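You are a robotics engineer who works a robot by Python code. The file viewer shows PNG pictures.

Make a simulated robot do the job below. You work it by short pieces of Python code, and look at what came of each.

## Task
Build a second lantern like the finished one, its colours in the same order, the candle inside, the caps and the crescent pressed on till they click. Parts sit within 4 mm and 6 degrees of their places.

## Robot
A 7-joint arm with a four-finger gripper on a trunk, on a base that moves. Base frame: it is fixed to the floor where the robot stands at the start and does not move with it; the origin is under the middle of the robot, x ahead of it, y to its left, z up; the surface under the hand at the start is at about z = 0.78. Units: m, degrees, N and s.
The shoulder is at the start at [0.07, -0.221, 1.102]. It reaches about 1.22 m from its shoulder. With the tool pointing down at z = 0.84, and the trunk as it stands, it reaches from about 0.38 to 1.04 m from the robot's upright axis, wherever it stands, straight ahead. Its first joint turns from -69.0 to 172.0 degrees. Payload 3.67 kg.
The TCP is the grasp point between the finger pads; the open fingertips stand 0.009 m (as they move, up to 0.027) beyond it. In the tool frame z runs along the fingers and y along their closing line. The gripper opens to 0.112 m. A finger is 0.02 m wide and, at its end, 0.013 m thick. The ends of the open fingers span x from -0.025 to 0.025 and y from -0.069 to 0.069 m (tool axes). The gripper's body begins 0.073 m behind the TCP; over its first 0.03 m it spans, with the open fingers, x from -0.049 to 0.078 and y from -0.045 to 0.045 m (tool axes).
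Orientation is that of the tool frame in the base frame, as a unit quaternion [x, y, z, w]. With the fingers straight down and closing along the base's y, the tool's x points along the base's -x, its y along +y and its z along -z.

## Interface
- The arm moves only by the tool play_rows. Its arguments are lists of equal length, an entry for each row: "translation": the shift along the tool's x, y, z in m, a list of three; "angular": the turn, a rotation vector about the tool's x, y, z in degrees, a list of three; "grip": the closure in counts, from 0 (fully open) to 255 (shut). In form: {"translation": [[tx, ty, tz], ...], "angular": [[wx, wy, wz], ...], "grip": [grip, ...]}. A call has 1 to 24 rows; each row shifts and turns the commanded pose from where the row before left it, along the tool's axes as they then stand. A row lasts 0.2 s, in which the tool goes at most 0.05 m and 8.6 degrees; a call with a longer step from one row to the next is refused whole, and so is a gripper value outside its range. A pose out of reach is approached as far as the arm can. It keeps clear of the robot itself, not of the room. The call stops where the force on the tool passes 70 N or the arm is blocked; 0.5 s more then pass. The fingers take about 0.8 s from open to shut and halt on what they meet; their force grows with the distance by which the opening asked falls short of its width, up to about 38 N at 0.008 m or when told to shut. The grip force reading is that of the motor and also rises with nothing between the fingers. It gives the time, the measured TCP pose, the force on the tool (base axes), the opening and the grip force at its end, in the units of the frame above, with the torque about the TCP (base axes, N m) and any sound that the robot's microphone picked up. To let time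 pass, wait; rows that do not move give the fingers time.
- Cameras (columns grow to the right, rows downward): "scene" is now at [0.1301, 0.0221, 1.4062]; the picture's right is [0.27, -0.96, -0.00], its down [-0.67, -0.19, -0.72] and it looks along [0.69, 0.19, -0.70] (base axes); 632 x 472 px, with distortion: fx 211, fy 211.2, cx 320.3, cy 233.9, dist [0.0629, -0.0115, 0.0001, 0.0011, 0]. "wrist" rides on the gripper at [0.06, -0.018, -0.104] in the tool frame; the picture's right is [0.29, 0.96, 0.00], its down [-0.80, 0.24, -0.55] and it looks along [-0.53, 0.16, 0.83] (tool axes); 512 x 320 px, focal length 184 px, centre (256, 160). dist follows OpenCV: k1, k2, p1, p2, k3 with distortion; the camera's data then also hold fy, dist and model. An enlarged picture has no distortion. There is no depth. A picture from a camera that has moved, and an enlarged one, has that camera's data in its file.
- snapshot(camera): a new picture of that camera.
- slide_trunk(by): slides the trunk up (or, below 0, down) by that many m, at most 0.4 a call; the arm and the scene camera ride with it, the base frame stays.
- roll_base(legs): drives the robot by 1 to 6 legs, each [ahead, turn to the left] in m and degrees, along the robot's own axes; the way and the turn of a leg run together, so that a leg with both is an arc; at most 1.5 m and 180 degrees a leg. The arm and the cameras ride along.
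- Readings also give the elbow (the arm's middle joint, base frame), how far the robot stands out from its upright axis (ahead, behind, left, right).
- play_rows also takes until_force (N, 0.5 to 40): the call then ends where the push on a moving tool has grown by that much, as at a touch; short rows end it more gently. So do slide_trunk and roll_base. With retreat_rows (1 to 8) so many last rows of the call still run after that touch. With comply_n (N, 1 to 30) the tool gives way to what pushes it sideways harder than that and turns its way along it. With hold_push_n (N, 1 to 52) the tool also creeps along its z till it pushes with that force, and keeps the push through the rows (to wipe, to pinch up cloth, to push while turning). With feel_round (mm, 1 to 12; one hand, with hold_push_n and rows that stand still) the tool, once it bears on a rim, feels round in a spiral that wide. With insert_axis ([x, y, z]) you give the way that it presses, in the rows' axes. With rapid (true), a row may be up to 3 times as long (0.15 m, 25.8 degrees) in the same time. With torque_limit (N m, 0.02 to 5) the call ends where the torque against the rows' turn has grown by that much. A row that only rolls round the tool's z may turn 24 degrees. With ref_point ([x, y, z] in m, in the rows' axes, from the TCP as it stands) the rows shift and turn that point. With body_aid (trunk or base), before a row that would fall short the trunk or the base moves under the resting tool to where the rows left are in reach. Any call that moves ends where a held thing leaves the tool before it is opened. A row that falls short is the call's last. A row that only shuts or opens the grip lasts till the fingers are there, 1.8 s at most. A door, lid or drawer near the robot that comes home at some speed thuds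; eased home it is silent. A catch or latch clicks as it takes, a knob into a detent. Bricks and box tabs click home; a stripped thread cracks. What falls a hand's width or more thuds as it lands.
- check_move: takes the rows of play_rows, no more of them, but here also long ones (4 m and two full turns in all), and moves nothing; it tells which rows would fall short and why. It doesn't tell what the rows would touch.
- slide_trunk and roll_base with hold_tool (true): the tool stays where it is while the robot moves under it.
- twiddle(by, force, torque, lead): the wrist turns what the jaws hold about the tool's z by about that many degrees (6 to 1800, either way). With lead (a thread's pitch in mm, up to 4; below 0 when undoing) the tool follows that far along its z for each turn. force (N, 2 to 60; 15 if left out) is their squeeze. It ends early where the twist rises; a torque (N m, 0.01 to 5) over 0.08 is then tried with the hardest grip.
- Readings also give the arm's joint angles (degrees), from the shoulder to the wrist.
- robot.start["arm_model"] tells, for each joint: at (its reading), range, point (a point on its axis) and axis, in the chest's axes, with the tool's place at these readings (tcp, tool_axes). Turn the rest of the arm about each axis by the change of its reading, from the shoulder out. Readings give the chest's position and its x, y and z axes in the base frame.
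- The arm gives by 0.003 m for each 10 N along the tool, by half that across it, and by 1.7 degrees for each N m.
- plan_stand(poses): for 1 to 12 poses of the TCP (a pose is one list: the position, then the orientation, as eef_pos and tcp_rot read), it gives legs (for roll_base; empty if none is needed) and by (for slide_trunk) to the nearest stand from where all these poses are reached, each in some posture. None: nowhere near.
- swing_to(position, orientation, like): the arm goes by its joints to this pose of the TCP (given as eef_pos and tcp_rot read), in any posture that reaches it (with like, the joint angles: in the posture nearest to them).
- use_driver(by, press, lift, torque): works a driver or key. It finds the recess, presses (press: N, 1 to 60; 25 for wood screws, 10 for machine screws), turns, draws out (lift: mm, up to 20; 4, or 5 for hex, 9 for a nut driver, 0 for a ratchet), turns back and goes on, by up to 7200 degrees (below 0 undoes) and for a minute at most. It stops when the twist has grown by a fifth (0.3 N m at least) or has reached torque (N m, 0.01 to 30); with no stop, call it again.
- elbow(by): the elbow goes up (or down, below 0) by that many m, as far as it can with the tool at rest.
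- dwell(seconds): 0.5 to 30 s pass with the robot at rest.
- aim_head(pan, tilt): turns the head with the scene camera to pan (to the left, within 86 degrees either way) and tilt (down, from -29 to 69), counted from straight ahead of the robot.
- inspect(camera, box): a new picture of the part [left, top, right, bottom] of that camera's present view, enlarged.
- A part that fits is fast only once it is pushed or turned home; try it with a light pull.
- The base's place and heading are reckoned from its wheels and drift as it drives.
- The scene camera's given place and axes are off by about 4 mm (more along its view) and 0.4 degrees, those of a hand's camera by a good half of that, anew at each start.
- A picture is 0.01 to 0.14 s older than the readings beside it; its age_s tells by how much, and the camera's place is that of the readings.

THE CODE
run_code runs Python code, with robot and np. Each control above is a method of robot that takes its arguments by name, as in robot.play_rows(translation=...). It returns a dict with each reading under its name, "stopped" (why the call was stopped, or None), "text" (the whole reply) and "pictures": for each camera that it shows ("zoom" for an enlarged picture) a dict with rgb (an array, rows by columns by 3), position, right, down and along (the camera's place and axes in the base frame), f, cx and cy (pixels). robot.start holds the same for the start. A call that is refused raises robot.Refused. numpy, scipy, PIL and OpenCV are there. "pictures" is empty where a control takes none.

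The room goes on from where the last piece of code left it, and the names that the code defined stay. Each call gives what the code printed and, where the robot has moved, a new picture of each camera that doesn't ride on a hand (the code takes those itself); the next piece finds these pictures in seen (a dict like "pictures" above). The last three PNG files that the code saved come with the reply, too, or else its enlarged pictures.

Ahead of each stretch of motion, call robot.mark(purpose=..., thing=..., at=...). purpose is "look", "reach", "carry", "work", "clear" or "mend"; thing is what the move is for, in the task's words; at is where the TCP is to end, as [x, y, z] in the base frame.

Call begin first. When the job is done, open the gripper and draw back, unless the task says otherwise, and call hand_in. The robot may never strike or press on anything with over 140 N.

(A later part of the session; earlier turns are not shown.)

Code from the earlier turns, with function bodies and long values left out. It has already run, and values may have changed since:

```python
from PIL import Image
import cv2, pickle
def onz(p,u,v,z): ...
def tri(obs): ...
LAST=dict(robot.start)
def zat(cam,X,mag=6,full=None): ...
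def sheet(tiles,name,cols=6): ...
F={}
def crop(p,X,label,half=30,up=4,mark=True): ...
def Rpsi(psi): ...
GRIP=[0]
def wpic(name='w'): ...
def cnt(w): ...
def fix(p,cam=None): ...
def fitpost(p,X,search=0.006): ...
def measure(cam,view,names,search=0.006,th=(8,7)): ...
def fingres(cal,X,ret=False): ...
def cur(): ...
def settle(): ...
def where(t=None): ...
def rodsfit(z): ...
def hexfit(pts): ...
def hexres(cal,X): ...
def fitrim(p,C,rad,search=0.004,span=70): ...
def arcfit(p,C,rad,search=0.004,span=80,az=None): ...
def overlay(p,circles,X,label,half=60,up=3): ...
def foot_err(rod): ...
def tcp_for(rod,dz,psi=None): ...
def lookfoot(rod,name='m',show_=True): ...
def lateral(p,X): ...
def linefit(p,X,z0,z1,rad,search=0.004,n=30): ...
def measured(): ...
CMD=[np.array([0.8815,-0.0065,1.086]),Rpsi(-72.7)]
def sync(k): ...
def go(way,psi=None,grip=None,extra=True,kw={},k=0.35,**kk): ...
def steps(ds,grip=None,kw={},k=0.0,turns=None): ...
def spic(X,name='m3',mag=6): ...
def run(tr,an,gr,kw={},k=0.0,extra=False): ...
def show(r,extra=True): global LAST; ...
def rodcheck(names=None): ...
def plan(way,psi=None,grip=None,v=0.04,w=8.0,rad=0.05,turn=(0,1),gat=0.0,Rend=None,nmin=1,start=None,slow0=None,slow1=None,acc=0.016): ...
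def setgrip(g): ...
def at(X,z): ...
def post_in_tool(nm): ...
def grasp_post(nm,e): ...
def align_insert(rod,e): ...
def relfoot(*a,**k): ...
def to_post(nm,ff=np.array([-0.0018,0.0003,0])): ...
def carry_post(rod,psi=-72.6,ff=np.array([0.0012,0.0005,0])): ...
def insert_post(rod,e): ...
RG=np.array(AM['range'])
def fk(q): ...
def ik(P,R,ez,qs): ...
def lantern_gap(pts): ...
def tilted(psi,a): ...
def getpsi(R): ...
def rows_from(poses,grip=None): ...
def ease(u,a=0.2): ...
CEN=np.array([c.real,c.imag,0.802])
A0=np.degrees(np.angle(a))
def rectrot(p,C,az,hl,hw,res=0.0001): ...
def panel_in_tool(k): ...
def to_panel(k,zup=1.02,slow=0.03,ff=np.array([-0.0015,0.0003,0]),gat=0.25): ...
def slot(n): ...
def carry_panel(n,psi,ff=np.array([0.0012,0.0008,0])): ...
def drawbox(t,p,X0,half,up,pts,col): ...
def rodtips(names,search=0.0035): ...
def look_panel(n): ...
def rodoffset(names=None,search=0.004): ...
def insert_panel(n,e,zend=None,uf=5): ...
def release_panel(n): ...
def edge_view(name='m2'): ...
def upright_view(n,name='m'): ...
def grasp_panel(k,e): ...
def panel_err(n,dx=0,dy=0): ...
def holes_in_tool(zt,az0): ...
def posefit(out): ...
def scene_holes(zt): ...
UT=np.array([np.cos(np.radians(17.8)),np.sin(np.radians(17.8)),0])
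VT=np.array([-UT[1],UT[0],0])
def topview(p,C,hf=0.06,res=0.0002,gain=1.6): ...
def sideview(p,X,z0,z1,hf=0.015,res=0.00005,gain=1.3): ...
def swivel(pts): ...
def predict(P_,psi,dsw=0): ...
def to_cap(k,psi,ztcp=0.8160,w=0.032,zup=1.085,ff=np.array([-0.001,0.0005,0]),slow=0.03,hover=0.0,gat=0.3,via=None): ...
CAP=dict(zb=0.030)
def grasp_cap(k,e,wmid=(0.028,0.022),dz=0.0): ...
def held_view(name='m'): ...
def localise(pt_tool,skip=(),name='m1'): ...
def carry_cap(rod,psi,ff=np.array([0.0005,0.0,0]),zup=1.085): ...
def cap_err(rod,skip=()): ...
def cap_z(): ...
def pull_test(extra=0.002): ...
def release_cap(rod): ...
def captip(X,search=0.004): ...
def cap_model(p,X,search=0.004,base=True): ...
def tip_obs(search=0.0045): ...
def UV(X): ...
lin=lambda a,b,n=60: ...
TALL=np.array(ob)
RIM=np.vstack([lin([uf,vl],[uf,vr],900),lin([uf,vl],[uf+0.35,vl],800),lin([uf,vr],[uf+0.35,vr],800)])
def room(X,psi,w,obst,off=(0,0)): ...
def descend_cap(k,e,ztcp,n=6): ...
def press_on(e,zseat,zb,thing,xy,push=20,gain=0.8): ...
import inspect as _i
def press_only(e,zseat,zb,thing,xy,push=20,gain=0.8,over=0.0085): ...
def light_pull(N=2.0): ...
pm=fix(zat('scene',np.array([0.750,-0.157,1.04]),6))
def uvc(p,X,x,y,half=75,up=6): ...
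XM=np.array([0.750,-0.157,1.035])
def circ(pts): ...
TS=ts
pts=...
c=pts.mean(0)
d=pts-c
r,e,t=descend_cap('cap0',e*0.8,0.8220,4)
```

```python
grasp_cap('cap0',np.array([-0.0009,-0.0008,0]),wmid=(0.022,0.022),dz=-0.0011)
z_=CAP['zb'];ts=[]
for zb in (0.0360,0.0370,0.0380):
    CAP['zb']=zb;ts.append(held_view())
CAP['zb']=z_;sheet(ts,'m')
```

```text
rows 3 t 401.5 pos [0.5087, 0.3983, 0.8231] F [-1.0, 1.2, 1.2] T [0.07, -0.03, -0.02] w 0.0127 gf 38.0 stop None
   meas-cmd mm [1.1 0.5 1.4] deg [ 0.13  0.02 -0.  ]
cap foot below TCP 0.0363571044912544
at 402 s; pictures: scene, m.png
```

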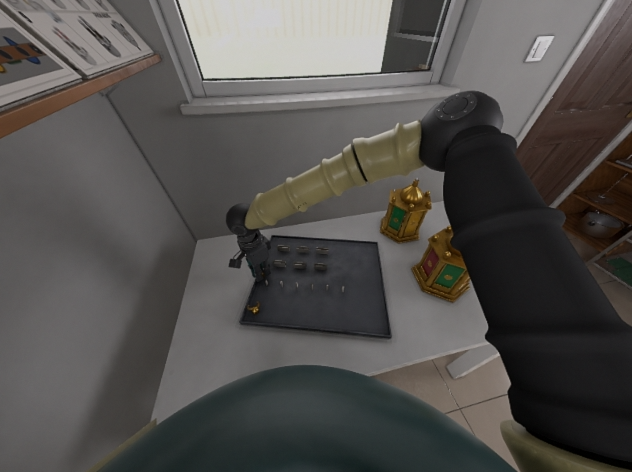

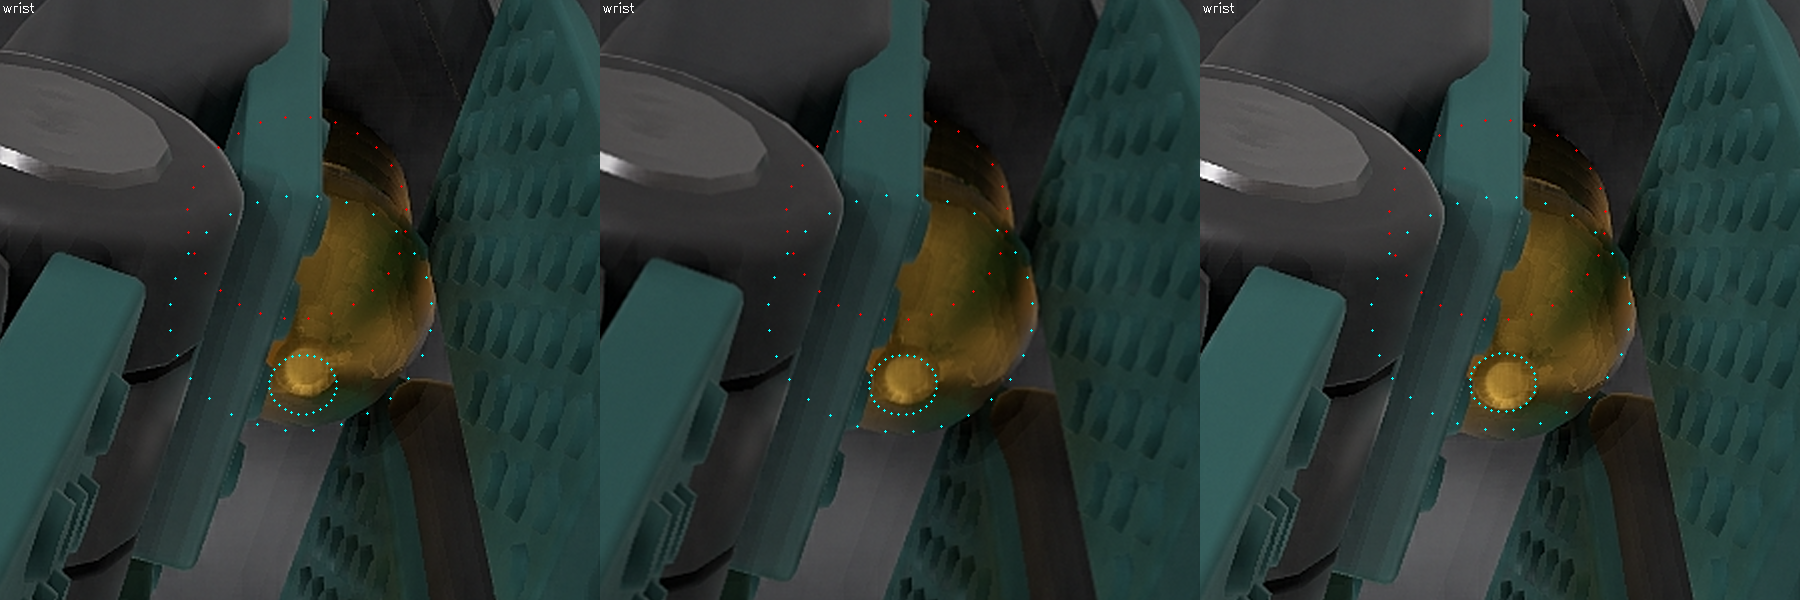

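```python
CAP['zb']=0.0376
pr=predict(at(F['rod5'],0.975),A0-30,-8);print(pr)
assert pr[3]>0.06
e=carry_cap('rod5',A0-30,ff=np.array([0.0008,0.0005,0]),zup=1.045);sheet([held_view()],'m');p=wpic()
```

```text
(26, array([ 111.,   21.,   64.,   72.,  115.,   80., -105.]), array([ 0.658, -0.292,  1.267]), np.float64(0.119))
rows 22 t 406.5 pos [0.9746, 0.0626, 0.9899] F [0.9, -0.1, -0.5] T [0.0, -0.06, -0.01] w 0.0127 gf 37.8 stop None
   q [110.3, 21.6, 67.3, 71.5, 112.7, 82.5, -103.9] elbow [0.6577, -0.2964, 1.2632]
   meas-cmd mm [-0.4 -1.2  0.9] deg [-0.05 -0.05 -0.08]
tips mm {'rod1': [2.6, -1.8], 'rod2': [2.2, -2.2], 'rod4': [2.4, -0.8]}
  shift [-2.25  0.87 -0.9 ] [ 0.03 -0.    0.03] max res 1.1
cap foot - rod tip mm [-1.19  0.2   5.25]
at 407 s; pictures: scene, m1.png, m.png, w.png
```

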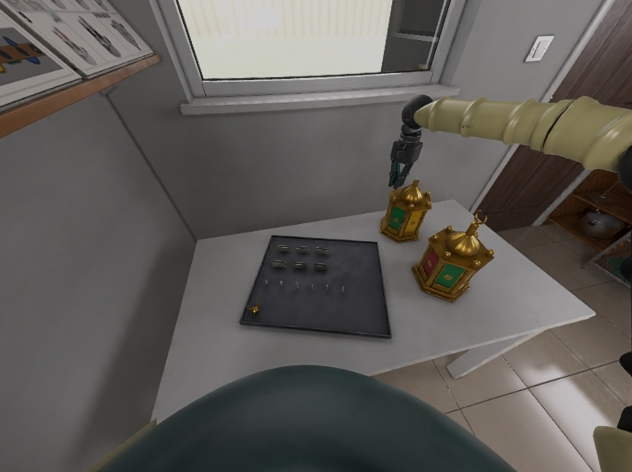

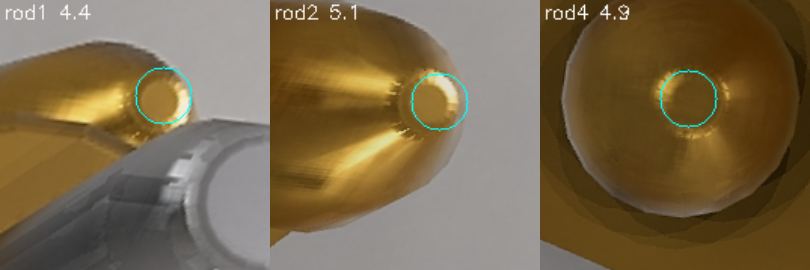

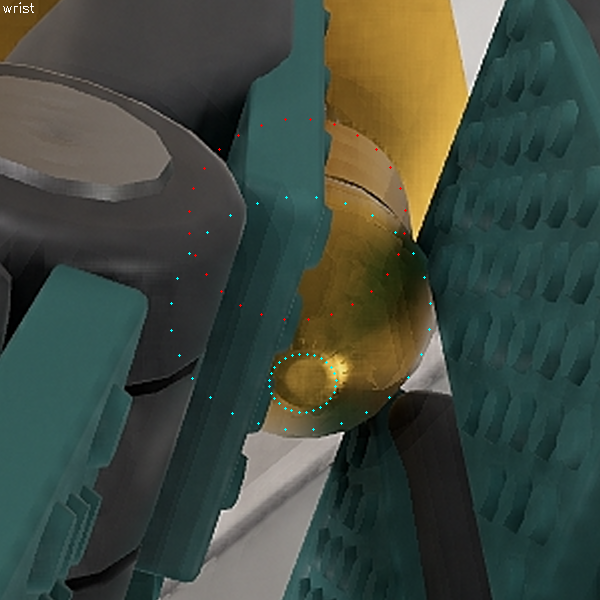

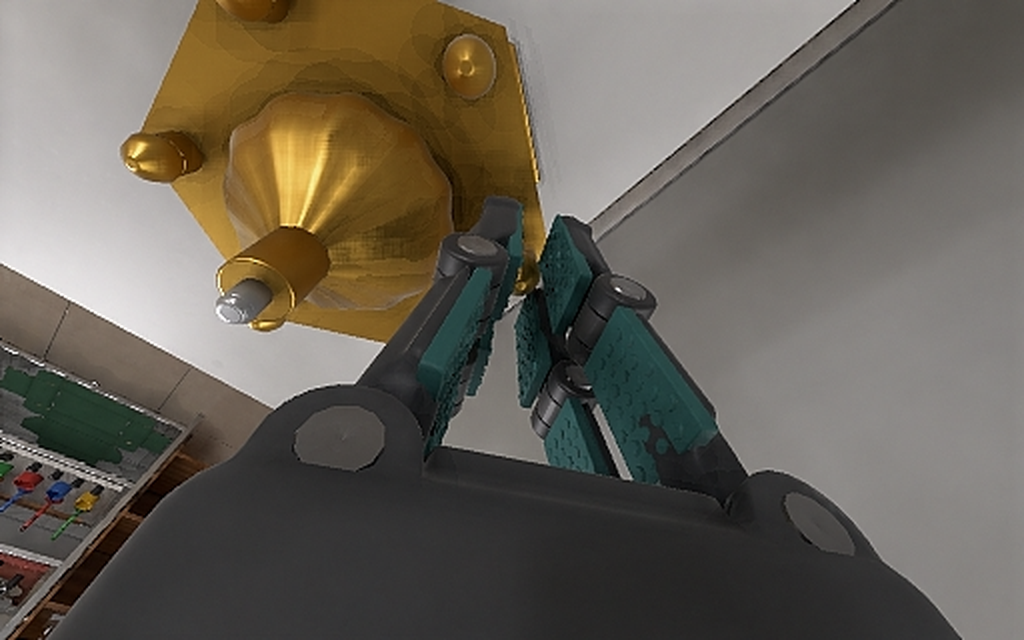

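```python
PIN5=fix(zat('wrist',at(CEN,1.018),4));PIN5S=np.array([-2.25,0.87,-0.9])*1e-3
ok,r=press_only(np.array([-0.0013,0.0006,0]),0.9365,CAP['zb'],'cap',F['rod5'],over=0.008);print(ok)
def light_pull(N=2.5):
    z0=measured()[0][2];up=z0-CMD[0][2]-0.0008
    r=steps([[0,0,up*0.4],[0,0,up*0.35],[0,0,up*0.25],[0,0,0]]) if up>0.001 else LAST
    if 'heard' in r: return False
    f=r['force'][2]
    r=steps([[0,0,0.0005]]*12,kw=dict(until_force=float(np.clip(f+N,1.5,6))))
    rose=measured()[0][2]-z0;print('rose mm',round(rose*1000,1));return bool(r['stopped']) and 'heard' not in r
if ok: print('holds',light_pull(2.0))
sheet([held_view()],'m');p=spic(at(F['rod5'],0.95))
```

```text
rows 8 t 408.5 pos [0.9775, 0.0611, 0.9793] F [2.2, 1.1, 1.4] T [0.09, -0.09, -0.03] w 0.0127 gf 37.5 stop None
   meas-cmd mm [ 0.3 -1.1  1.3] deg [ 0.11 -0.28 -0.06]
foot z 0.9417
rows 9 t 410.5 pos [0.9776, 0.0631, 0.9745] F [5.8, -0.4, 13.8] T [0.02, -0.03, 0.03] w 0.0127 gf 37.4 stop None
   ** heard snap
   meas-cmd mm [-0.3 -0.2  8.8] deg [ 0.14 -0.27 -0.07]
foot z 0.9367
True
rows 4 t 411.4 pos [0.9777, 0.0632, 0.9745] F [-0.3, -1.2, -1.3] T [0.01, -0.06, 0.0] w 0.0127 gf 38.2 stop None
   meas-cmd mm [-0.6 -0.1  0.5] deg [ 0.04 -0.12  0.01]
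rows 12 t 412.5 pos [0.9777, 0.0632, 0.9745] F [-0.1, -2.5, -2.6] T [0.07, -0.03, -0.02] w 0.0127 gf 38.1 stop stopped in row 3: the force on the tool changed by as much as was asked; th
   meas-cmd mm [-0.5 -0.1  0. ] deg [ 0.03 -0.11  0.01]
rose mm -0.3
holds True
at 412 s; pictures: scene, m.png, m3.png
```

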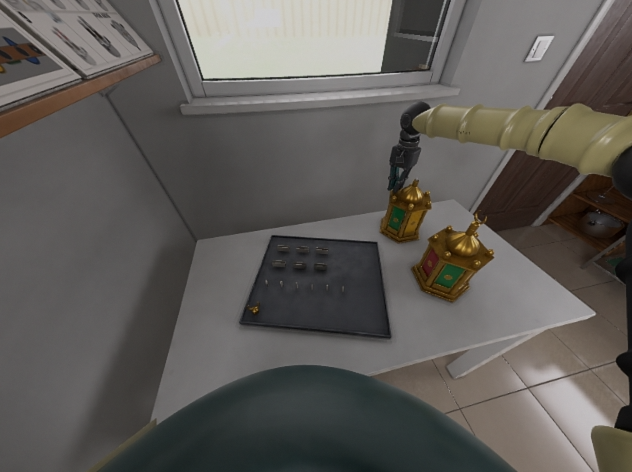

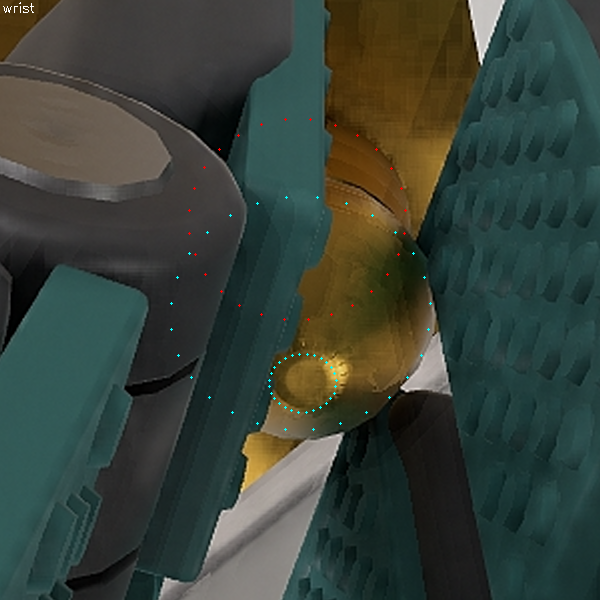

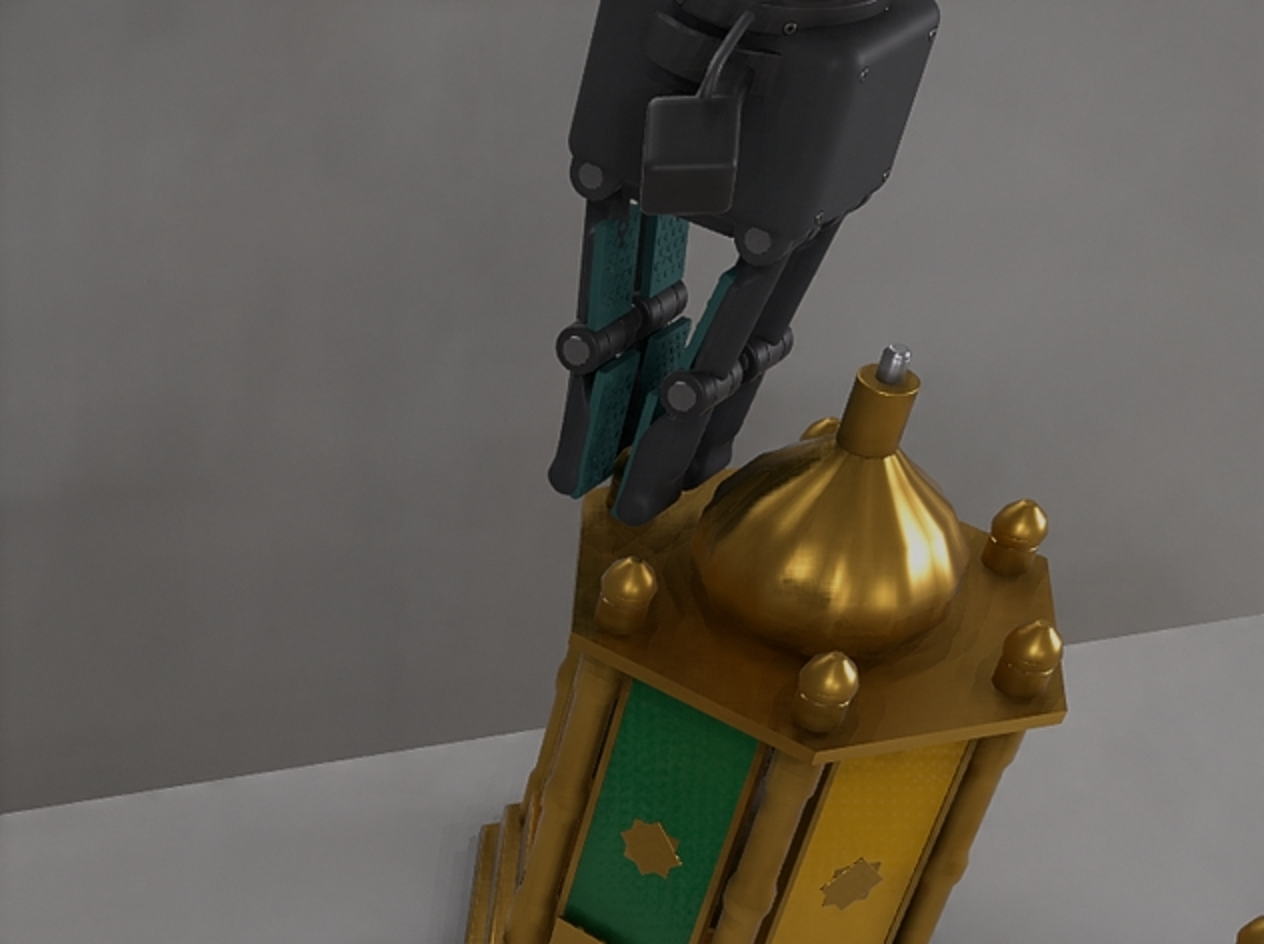

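```python
pc=fix(zat('scene',np.array([0.3965,0.3443,0.80]),5))
C_=at(F['cres'],0.7947);hf=0.05;res_=0.000125
im=topview(pc,C_,hf,res_,2.0)
def topx(X): d=X-C_;return int((hf-d@VT)/res_),int((hf-d@UT)/res_)
uv0=UV(F['cres']);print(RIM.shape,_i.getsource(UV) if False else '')
for q in RIM:
    d=q-uv0
    if np.abs(d).max()<hf: cv2.circle(im,(int((hf-d[1])/res_),int((hf-d[0])/res_)),1,(255,0,255),-1)
def foot_draw(im,psi,w,col):
    R=Rpsi(psi)
    for sx in(-1,1):
        for sy in(-1,1):
            pts=[topx(C_+R[:,0]*sx*a+R[:,1]*sy*b) for a,b in((0.005,w/2),(0.0258,w/2),(0.0258,w/2+0.0132),(0.005,w/2+0.0132))];cv2.polylines(im,[np.array(pts)],True,col,1)
foot_draw(im,-42.4,0.024,(0,255,0))
Image.fromarray(im).save('m.png')
for ps in (-30,-36,-42.4,-50,-56,-62,-72): print(ps,[round(room(F['cres'],ps,w,RIM)*1000,1) for w in (0.015,0.022,0.026)])
```

```text
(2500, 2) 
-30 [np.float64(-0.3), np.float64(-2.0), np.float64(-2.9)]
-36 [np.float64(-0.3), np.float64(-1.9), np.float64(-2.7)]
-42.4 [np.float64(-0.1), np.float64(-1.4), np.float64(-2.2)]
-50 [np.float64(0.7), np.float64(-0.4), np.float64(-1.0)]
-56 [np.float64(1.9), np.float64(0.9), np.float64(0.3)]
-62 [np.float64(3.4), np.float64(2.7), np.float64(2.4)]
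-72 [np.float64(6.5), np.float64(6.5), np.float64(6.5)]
at 412 s; pictures: m.png
```

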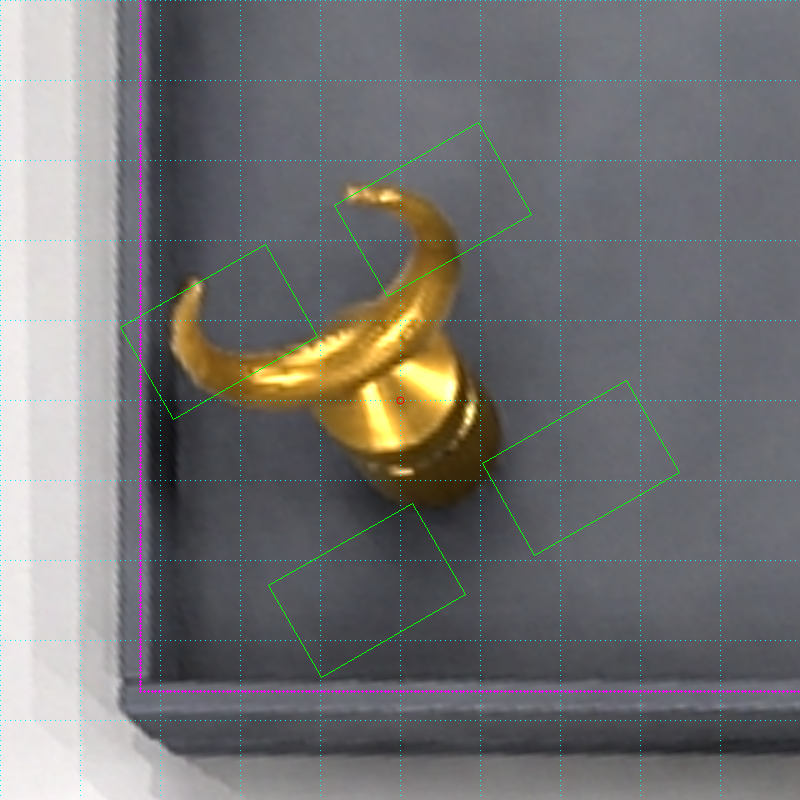

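```python
for nm,pts_ in (('seam',[(1097,682),(1130,718),(1180,751),(1240,775),(1290,781),(1325,777)]),('ring',[(1160,565),(1200,610),(1270,648),(1350,670),(1400,670),(1428,660)]),('top',[(1205,470),(1205,520),(1250,565),(1320,602),(1400,618),(1460,605),(1480,575)])):
    best=None
    for z in np.arange(1.010,1.04,0.0002):
        c,r_=circ([onz(pm,*uvc(pm,XM,x-900,y),z) for x,y in pts_]);d=np.linalg.norm(c-[0.7458,-0.158])
        if best is None or d<best[0]: best=(d,z,r_)
    print(nm,np.round(best,4))
print(predict(at(F['cres'],0.83),-42.4),predict(at(CEN,1.06),6.75),predict(at(CEN,1.06),6.75,-12),predict(at(CEN,1.06),-173.25))
print(robot.start['arm_model'][0] if isinstance(robot.start['arm_model'],list) else [ (j.get('range') if isinstance(j,dict) else j) for j in robot.start['arm_model'].get('joints',[])])
```

```text
seam [0.0001 1.0144 0.0094]
ring [0.0002 1.026  0.01  ]
top [0.0001 1.0306 0.0093]
(23, array([105.,  -8.,  74., 116.,  97.,  68.,  -9.]), array([ 0.645, -0.028,  1.23 ]), np.float64(0.167)) (23, array([ 117.,   28.,   66.,   78.,  115.,   85., -135.]), array([ 0.627, -0.357,  1.306]), np.float64(0.175)) (11, array([ 109.,   30.,   79.,   78.,  106.,   93., -132.]), array([ 0.643, -0.37 ,  1.25 ]), np.float64(0.147)) (23, array([117.,  28.,  66.,  78., 115.,  85.,  45.]), array([ 0.627, -0.357,  1.306]), np.float64(0.175))
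[]
at 412 s; pictures: none, as the robot has not moved
```

```python
print(np.round(RG[6],1) if np.abs(RG[6]).max()>7 else np.degrees(RG[6]))
release_cap('rod5')
tgt=at(F['cres'],0.842)+[-0.0016,0.0003,0];robot.mark(purpose='reach',thing='crescent',at=at(F['cres'],0.8215).tolist())
d=(tgt-CMD[0])*[1,1,0];d/=np.linalg.norm(d)
way=[at(CMD[0],1.04),at(CMD[0]+d*0.17,1.04),at(tgt,0.945),tgt]
r=go(way,-42.4,cnt(0.028),v=0.045,rad=[0.03,0.07,0.06],slow0=(0.03,0.016),slow1=(0.025,0.011),turn=(0.2,0.75),gat=0.25);settle()
p=wpic()
def cres_view(X,name='m',foot=None):
    p=fix(zat('wrist',X+[0,0,0.012],4));c=lambda z:X+[0,0,z]
    t=overlay(p,[(c(0),0.0096,(255,0,0)),(c(0.0116),0.0098,(0,255,255)),(c(0.016),0.0093,(0,255,0))],X+[0,0,0.014],'wrist',150,3);Image.fromarray(np.clip(t*1.3,0,255).astype(np.uint8)).save(name+'.png');return p
pw=cres_view(F['cres']);P,R=cur();print(R.T@(F['cres']-P))
```

```text
[-172.  172.]
rows 1 t 413.0 pos [0.9763, 0.0628, 0.9733] F [1.2, -0.1, 0.1] T [0.01, 0.05, -0.02] w 0.0216 gf 0.1 stop None
   ** mean force [-0.36, -0.55, -0.36]
   meas-cmd mm [-0.5  0.2 -0.4] deg [ 0.07 -0.16  0.02]
rows 23 t 418.0 pos [0.3948, 0.3443, 0.8408] F [-0.3, -0.3, -0.9] T [-0.01, 0.0, 0.01] w 0.0273 gf 0.0 stop None
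   q [120.5, -12.6, 67.5, 115.7, 108.7, 53.0, -13.5] elbow [0.5846, -0.0006, 1.3459]
   meas-cmd mm [ 0.2 -0.5 -1.1] deg [-0.06 -0.16 -0.03]
[-0.0006  0.0011  0.0554]
at 418 s; pictures: scene, w.png, m.png
```

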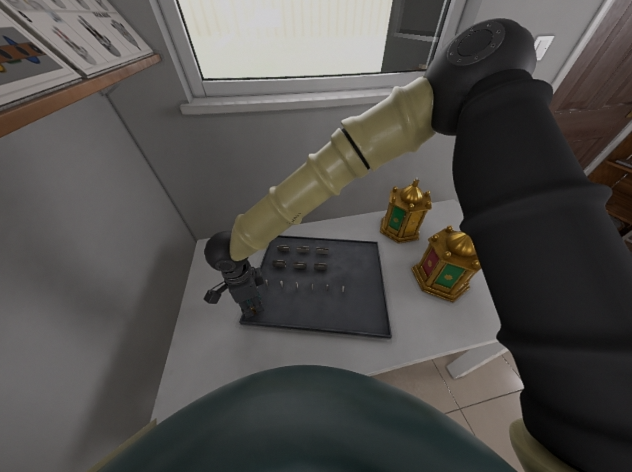

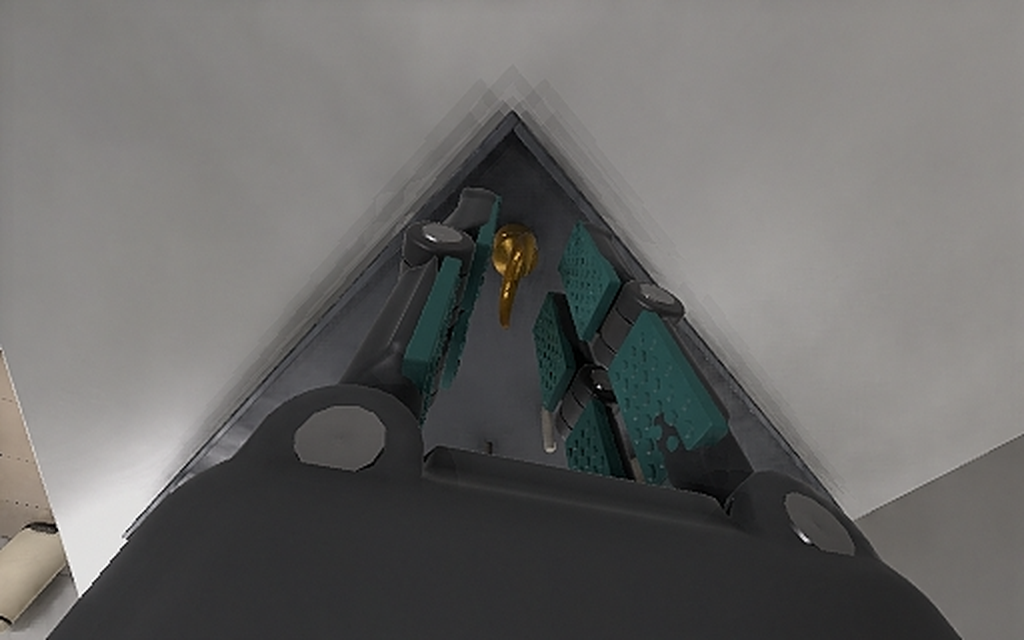

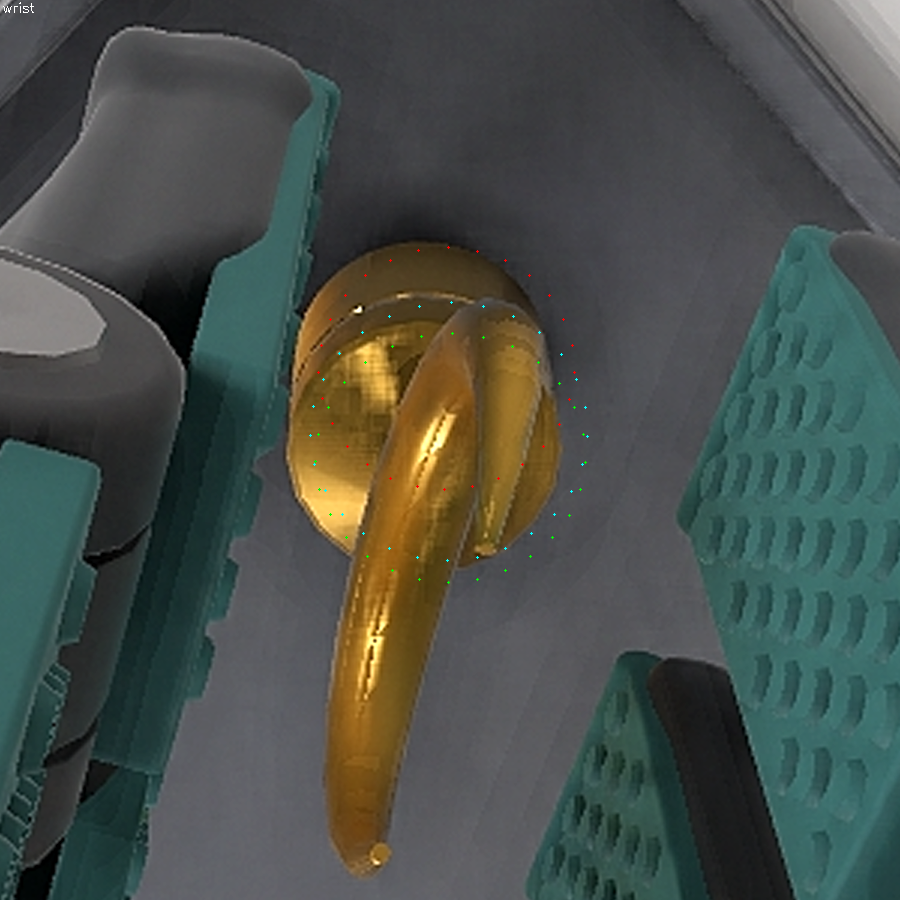

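```python
XC=F['cres']+[0,0,0.014];U=lambda x,y:uvc(pw,XC,x,y,150,3)
P,R=cur()
for nm,z,pts_ in(('foot',0.7855,[(304,325),(335,275),(380,249),(420,241),(470,249),(510,277),(535,315)]),('band',0.8015,[(287,440),(295,495),(320,530),(350,553),(560,455),(555,495),(535,530),(500,555),(470,565)])):
    c,r_=circ([onz(pw,*U(x,y),z) for x,y in pts_]);print(nm,c.round(4),round(r_,4),(R.T@(at(np.r_[c,0],z)-P)*1000).round(2))
for z in (0.8345,0.8355,0.8365):
    a=onz(pw,*U(486,549),z);b=onz(pw,*U(379,855),z);print(z,(R.T@((a+b)/2-P)*1000).round(2),np.linalg.norm(a-b).round(4),np.degrees(np.arctan2(*(a-b)[[1,0]])).round(1))
print(getpsi(R),P,CMD[0])
```

```text
foot [0.3948 0.343 ] 0.0091 [-0.17 -0.98 55.44]
band [0.3951 0.3431] 0.0095 [-0.34 -0.78 39.44]
0.8345 [-1.32 -0.55  6.45] 0.021 138.1
0.8355 [-0.76 -0.74  5.44] 0.0208 138.1
0.8365 [-0.19 -0.93  4.44] 0.0206 138.1
-42.41929570811433 [0.3953 0.3439 0.8409] [0.395  0.3444 0.8416]
at 418 s; pictures: none, as the robot has not moved
```

```python
d=CMD[1]@np.array([-0.0002,-0.0006,0]);h=0.5*(measured()[0][2]+CMD[0][2])-0.8215
r=steps([d*0.7+[0,0,-0.002],d*0.3+[0,0,-0.004]]+[[0,0,-(h-0.0085)/3]]*3+[[0,0,-0.0015],[0,0,-0.001]],kw=dict(until_force=3));settle()
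print(r['stopped'],measured()[0],CMD[0])
F['cres']=np.array([0.395,0.343,0.7855]);pw=cres_view(F['cres']);P,R=cur();print(R.T@(F['cres']-P));p=spic(at(F['cres'],0.81))
```

```text
rows 7 t 420.0 pos [0.3965, 0.3426, 0.8234] F [-1.0, -0.2, 0.6] T [-0.03, -0.01, -0.01] w 0.0273 gf 0.0 stop stopped in row 7: the force on the tool changed by as much as was asked; th
   meas-cmd mm [ 1.2 -0.9  0. ] deg [ 0.03 -0.21  0.02]
stopped in row 7: the force on the tool changed by as much as was asked; the commanded pose now lies on the row's line, as far along as the tool got [0.3959 0.3429 0.823 ] [0.3947 0.3438 0.823 ]
[ 0.0004 -0.0005  0.0372]
at 420 s; pictures: scene, m.png, m3.png
```

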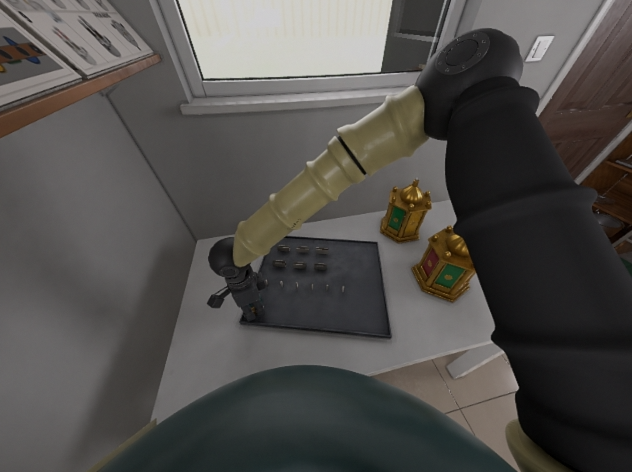

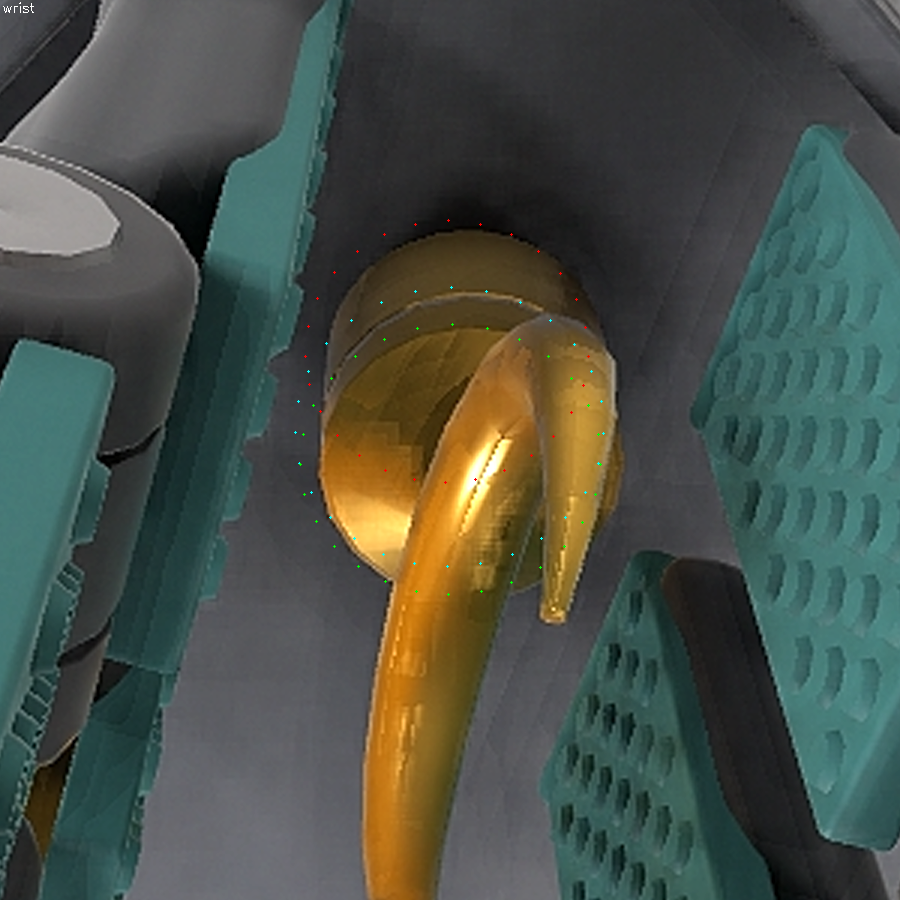

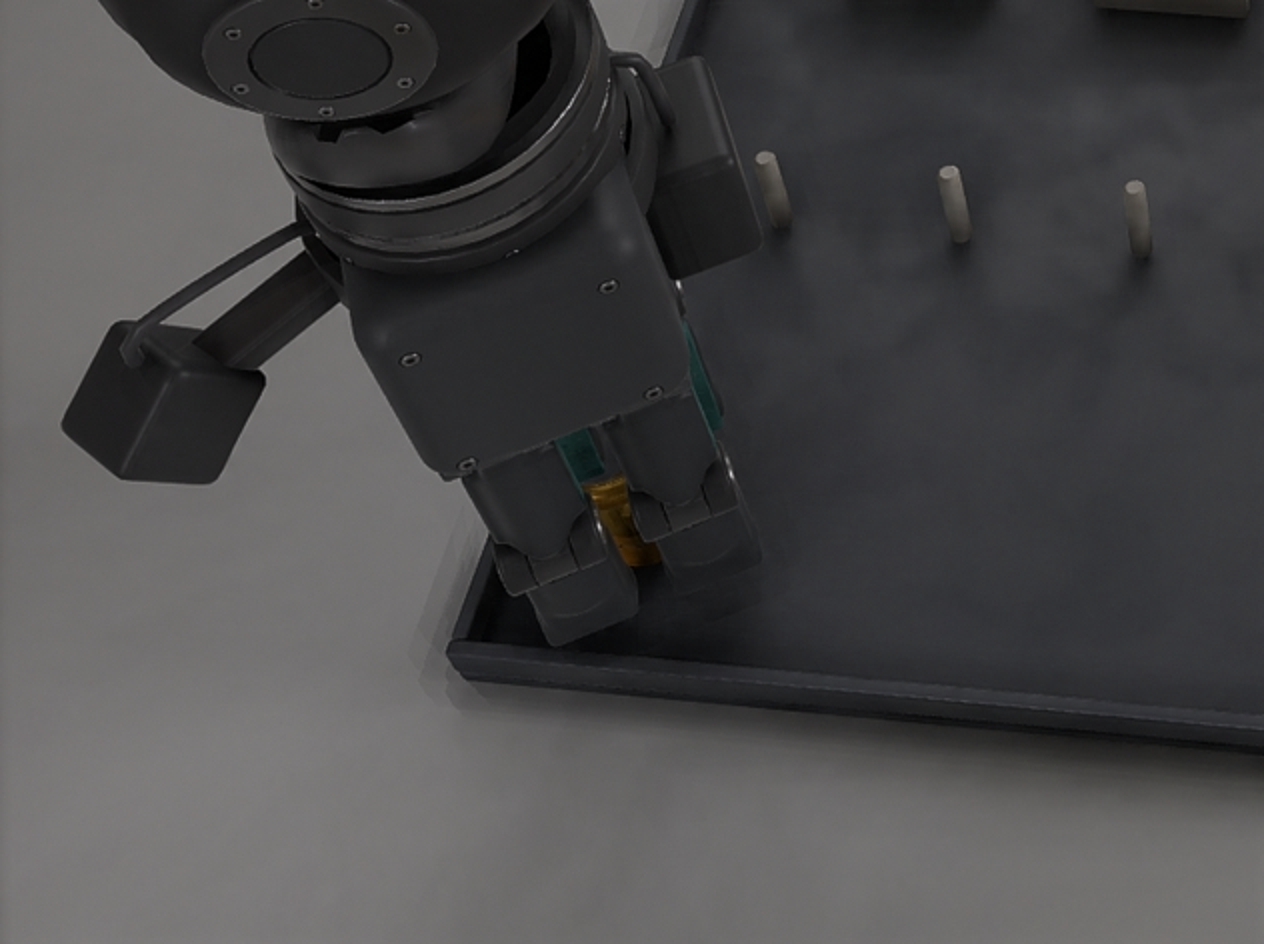

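```python
d=CMD[1]@np.array([0,0.0004,0])
r=steps([d,[0,0,0],[0,0,-0.0008]],grip=[255,255,255]);settle()
print(measured()[0],CMD[0])
P,R=cur();ZB=0.0372;pw=cres_view(P+R@np.array([0,0,ZB]));XC=P+R@np.array([0,0,ZB])+[0,0,0.014];p=wpic()
```

```text
rows 3 t 421.0 pos [0.3965, 0.3428, 0.8228] F [-0.1, -0.3, 0.6] T [0.0, -0.02, -0.02] w 0.0152 gf 37.8 stop None
   meas-cmd mm [ 1.9 -1.5  1.4] deg [ 0.01 -0.22  0.01]
[0.3969 0.3426 0.8236] [0.395  0.3441 0.8222]
at 421 s; pictures: scene, m.png, w.png
```

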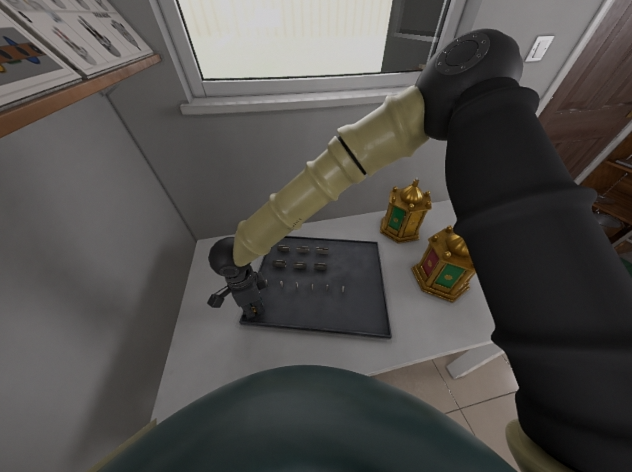

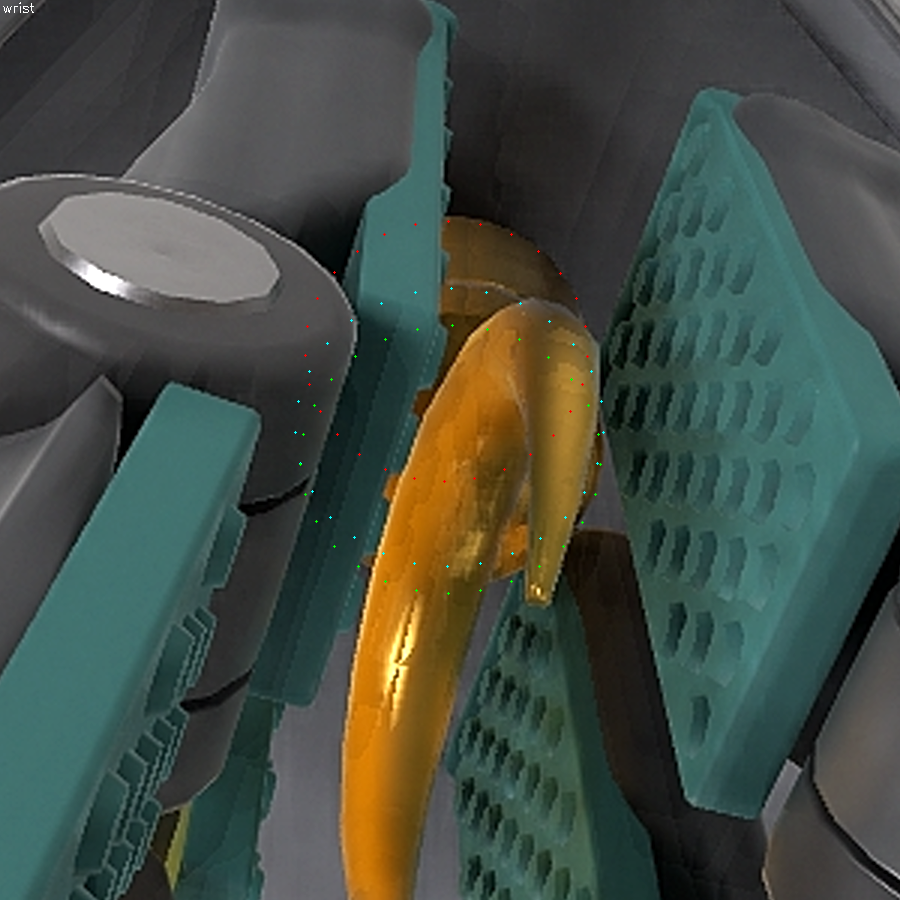

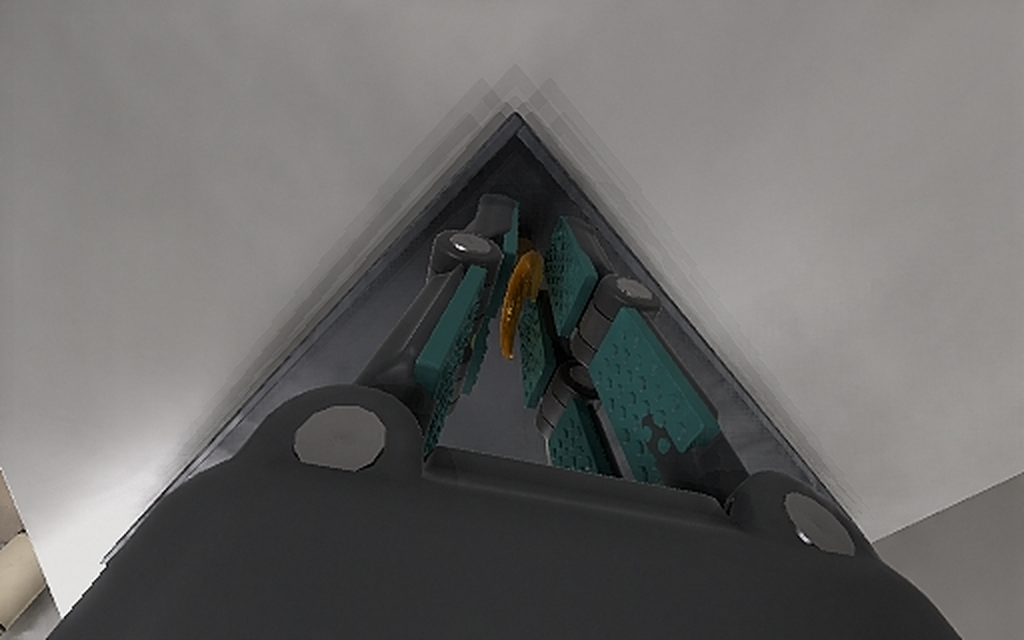

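```python
def cres_tiles(zb,name='m'):
    P,R=cur();ts=[];info=[]
    for lab,q in(('near',[0.0104,0,zb-0.0505]),('far',[-0.0104,0,zb-0.0505]),('foot',[0.0092,0,zb])):
        X=P+R@np.array(q);p=fix(zat('wrist',X,6));ts.append(np.clip(crop(p,X,lab,60,4)*1.3,0,255));info.append((p,X))
    sheet(ts,name);return info
INFO=cres_tiles(0.0383)
```

```text
at 421 s; pictures: m.png
```

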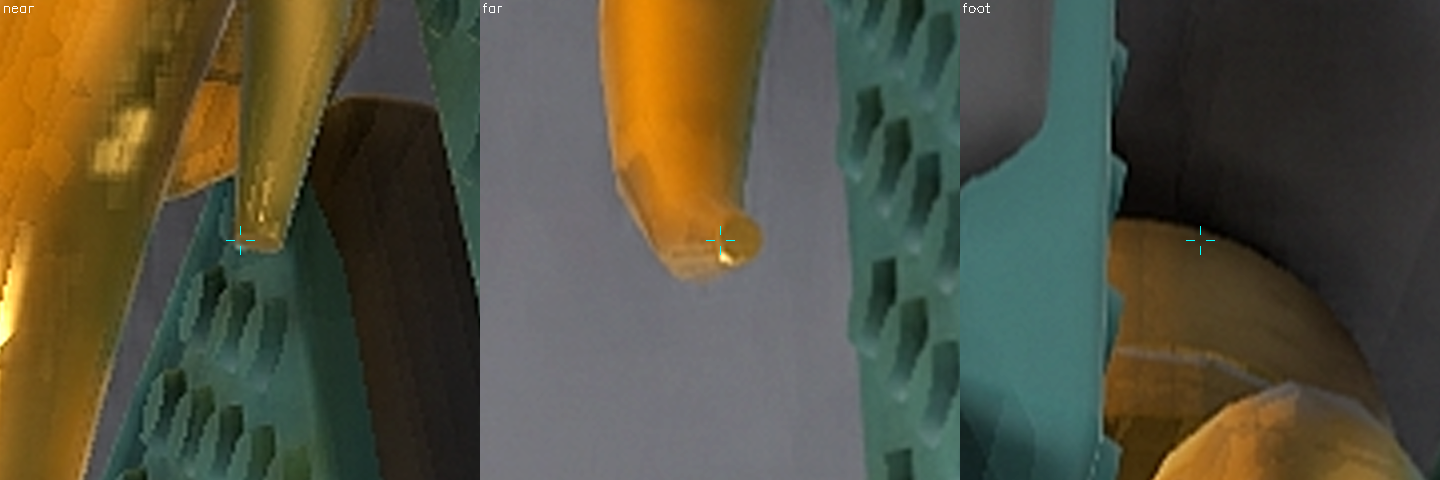

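```python
q=dict(PIN5);q['position']=PIN5['position']+PIN5S
t=overlay(q,[(at(CEN,1.0145),0.00875,(255,0,0)),(at(CEN,1.0145),0.00375,(0,255,0)),(at(CEN,1.0238),0.0026,(0,255,255))],at(CEN,1.016),'pin',200,2)
ps=fix(zat('scene',at(CEN,1.018),6))
t2=overlay(ps,[(at(CEN,1.0145),0.00875,(255,0,0)),(at(CEN,1.0238),0.0026,(0,255,255))],at(CEN,1.016),'pin',40,10)
sheet([t,t2],'m');print(CEN)
```

```text
[0.9483 0.0009 0.802 ]
at 421 s; pictures: m.png
```

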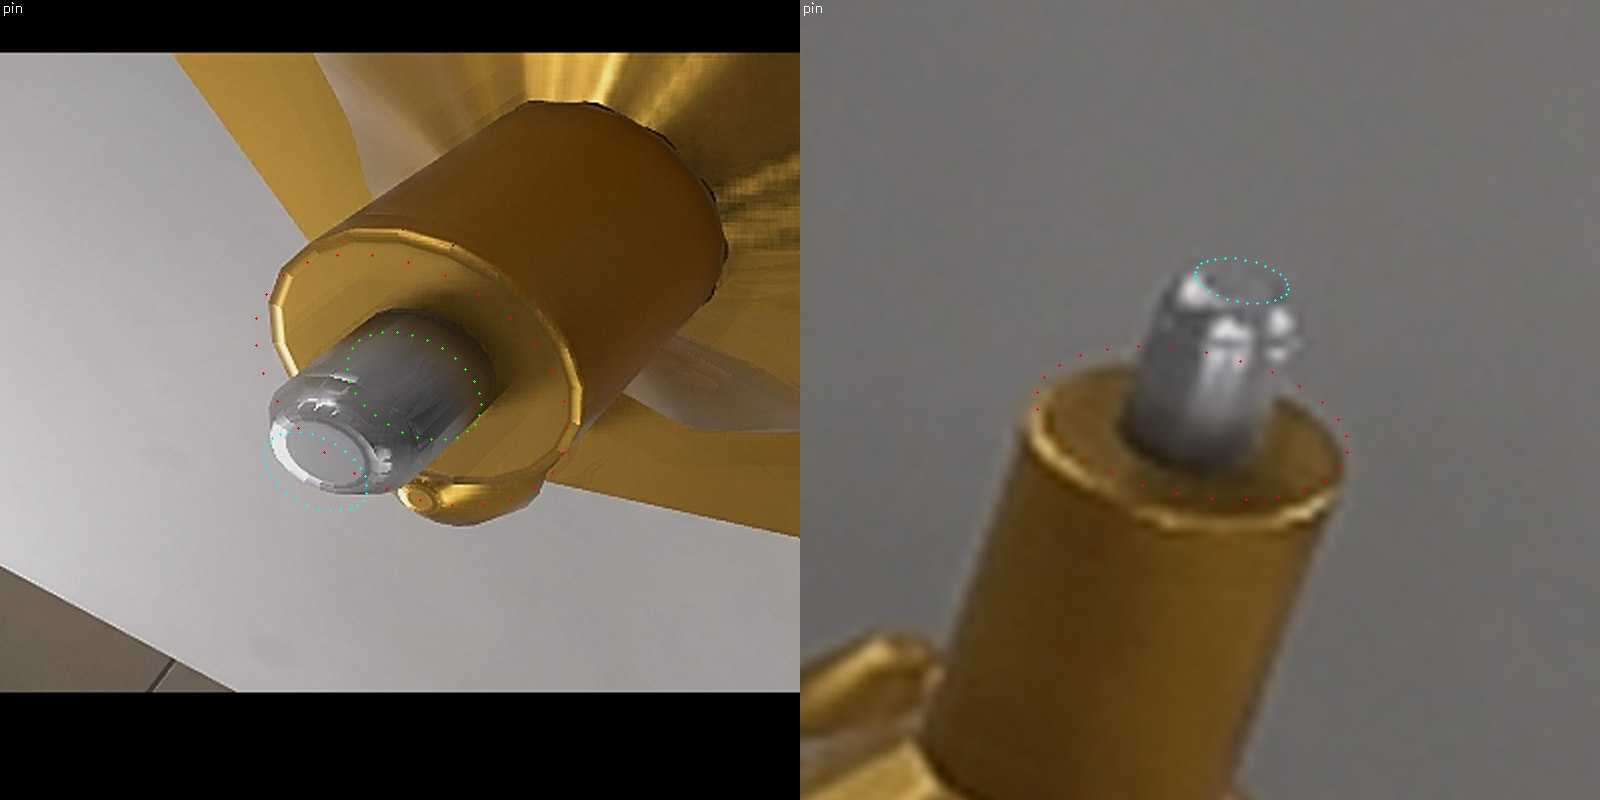

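```python
Xq=at(CEN,1.016)
wp=[(272,315),(290,265),(330,238),(380,227),(440,237),(500,272),(555,328),(582,400),(572,445),(545,472)]
sp=[(1028,415),(1050,385),(1100,366),(1300,410),(1338,445),(1345,470),(1320,508),(1260,528),(1190,528),(1100,495),(1045,455)]
for z in (1.0115,1.0125,1.0135,1.0145):
    a=circ([onz(q,*uvc(q,Xq,x,y,200,2),z) for x,y in wp]);b=circ([onz(ps,*uvc(ps,Xq,x-800,y,40,10),z) for x,y in sp])
    print(z,((a[0]-CEN[:2])*1000).round(2),round(a[1]*1000,2),((b[0]-CEN[:2])*1000).round(2),round(b[1]*1000,2))
print(tri([(q,*uvc(q,Xq,322,455,200,2)),(ps,*uvc(ps,Xq,440,290,40,10))]))
```

```text
1.0115 [-0.02 -0.72] 9.0 [ 2.77 -0.34] 9.13
1.0125 [-0.49  0.13] 8.89 [ 0.85 -0.23] 9.11
1.0135 [-0.96  0.98] 8.77 [-1.07 -0.11] 9.08
1.0145 [-1.42  1.83] 8.66 [-2.99  0.  ] 9.06
(array([0.9478, 0.0009, 1.0232]), [np.float64(0.26), np.float64(0.26)])
at 421 s; pictures: none, as the robot has not moved
```

```python
F['pin']=np.array([0.9479,0.0010,1.023]);ZB=0.0383;ZS=1.013
tgt=at(F['pin'],1.023+0.006+ZB)+[0.0008,0.0005,0];robot.mark(purpose='carry',thing='crescent',at=at(F['pin'],ZS+ZB).tolist())
d=(CMD[0]-tgt)*[1,1,0];d/=np.linalg.norm(d)
way=[at(CMD[0],0.93),at(tgt+d*0.17,1.11),at(tgt,1.11),tgt]
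r=go(way,6.3,v=0.045,rad=[0.08,0.07,0.028],slow0=(0.015,0.012),slow1=(0.022,0.008),turn=(0.1,0.8));settle()
p=wpic()
f=localise([0,0,ZB]);e=f-F['pin'];print('foot - pin top mm',(e*1000).round(2),getpsi(cur()[1]))
p=spic(at(F['pin'],1.03))
```

```text
rows 24 t 426.3 pos [0.95, 0.0006, 1.0673] F [0.9, -0.3, -0.5] T [-0.01, 0.02, 0.0] w 0.0152 gf 37.9 stop None
   q [112.7, 29.1, 73.9, 77.1, 110.3, 90.2, -132.9] elbow [0.6359, -0.3626, 1.274]
   meas-cmd mm [1.8 0.3 0. ] deg [-0.02  0.17  0.06]
tips mm {'rod2': [2.0, -0.8], 'rod3': [1.7, 0.2], 'rod4': [1.7, 0.5]}
  shift [-1.65  0.12 -1.4 ] [ 0.    0.02 -0.01] max res 1.4
foot - pin top mm [1.11 1.74 4.66] 6.316023880869068
at 426 s; pictures: scene, w.png, m1.png, m3.png
```

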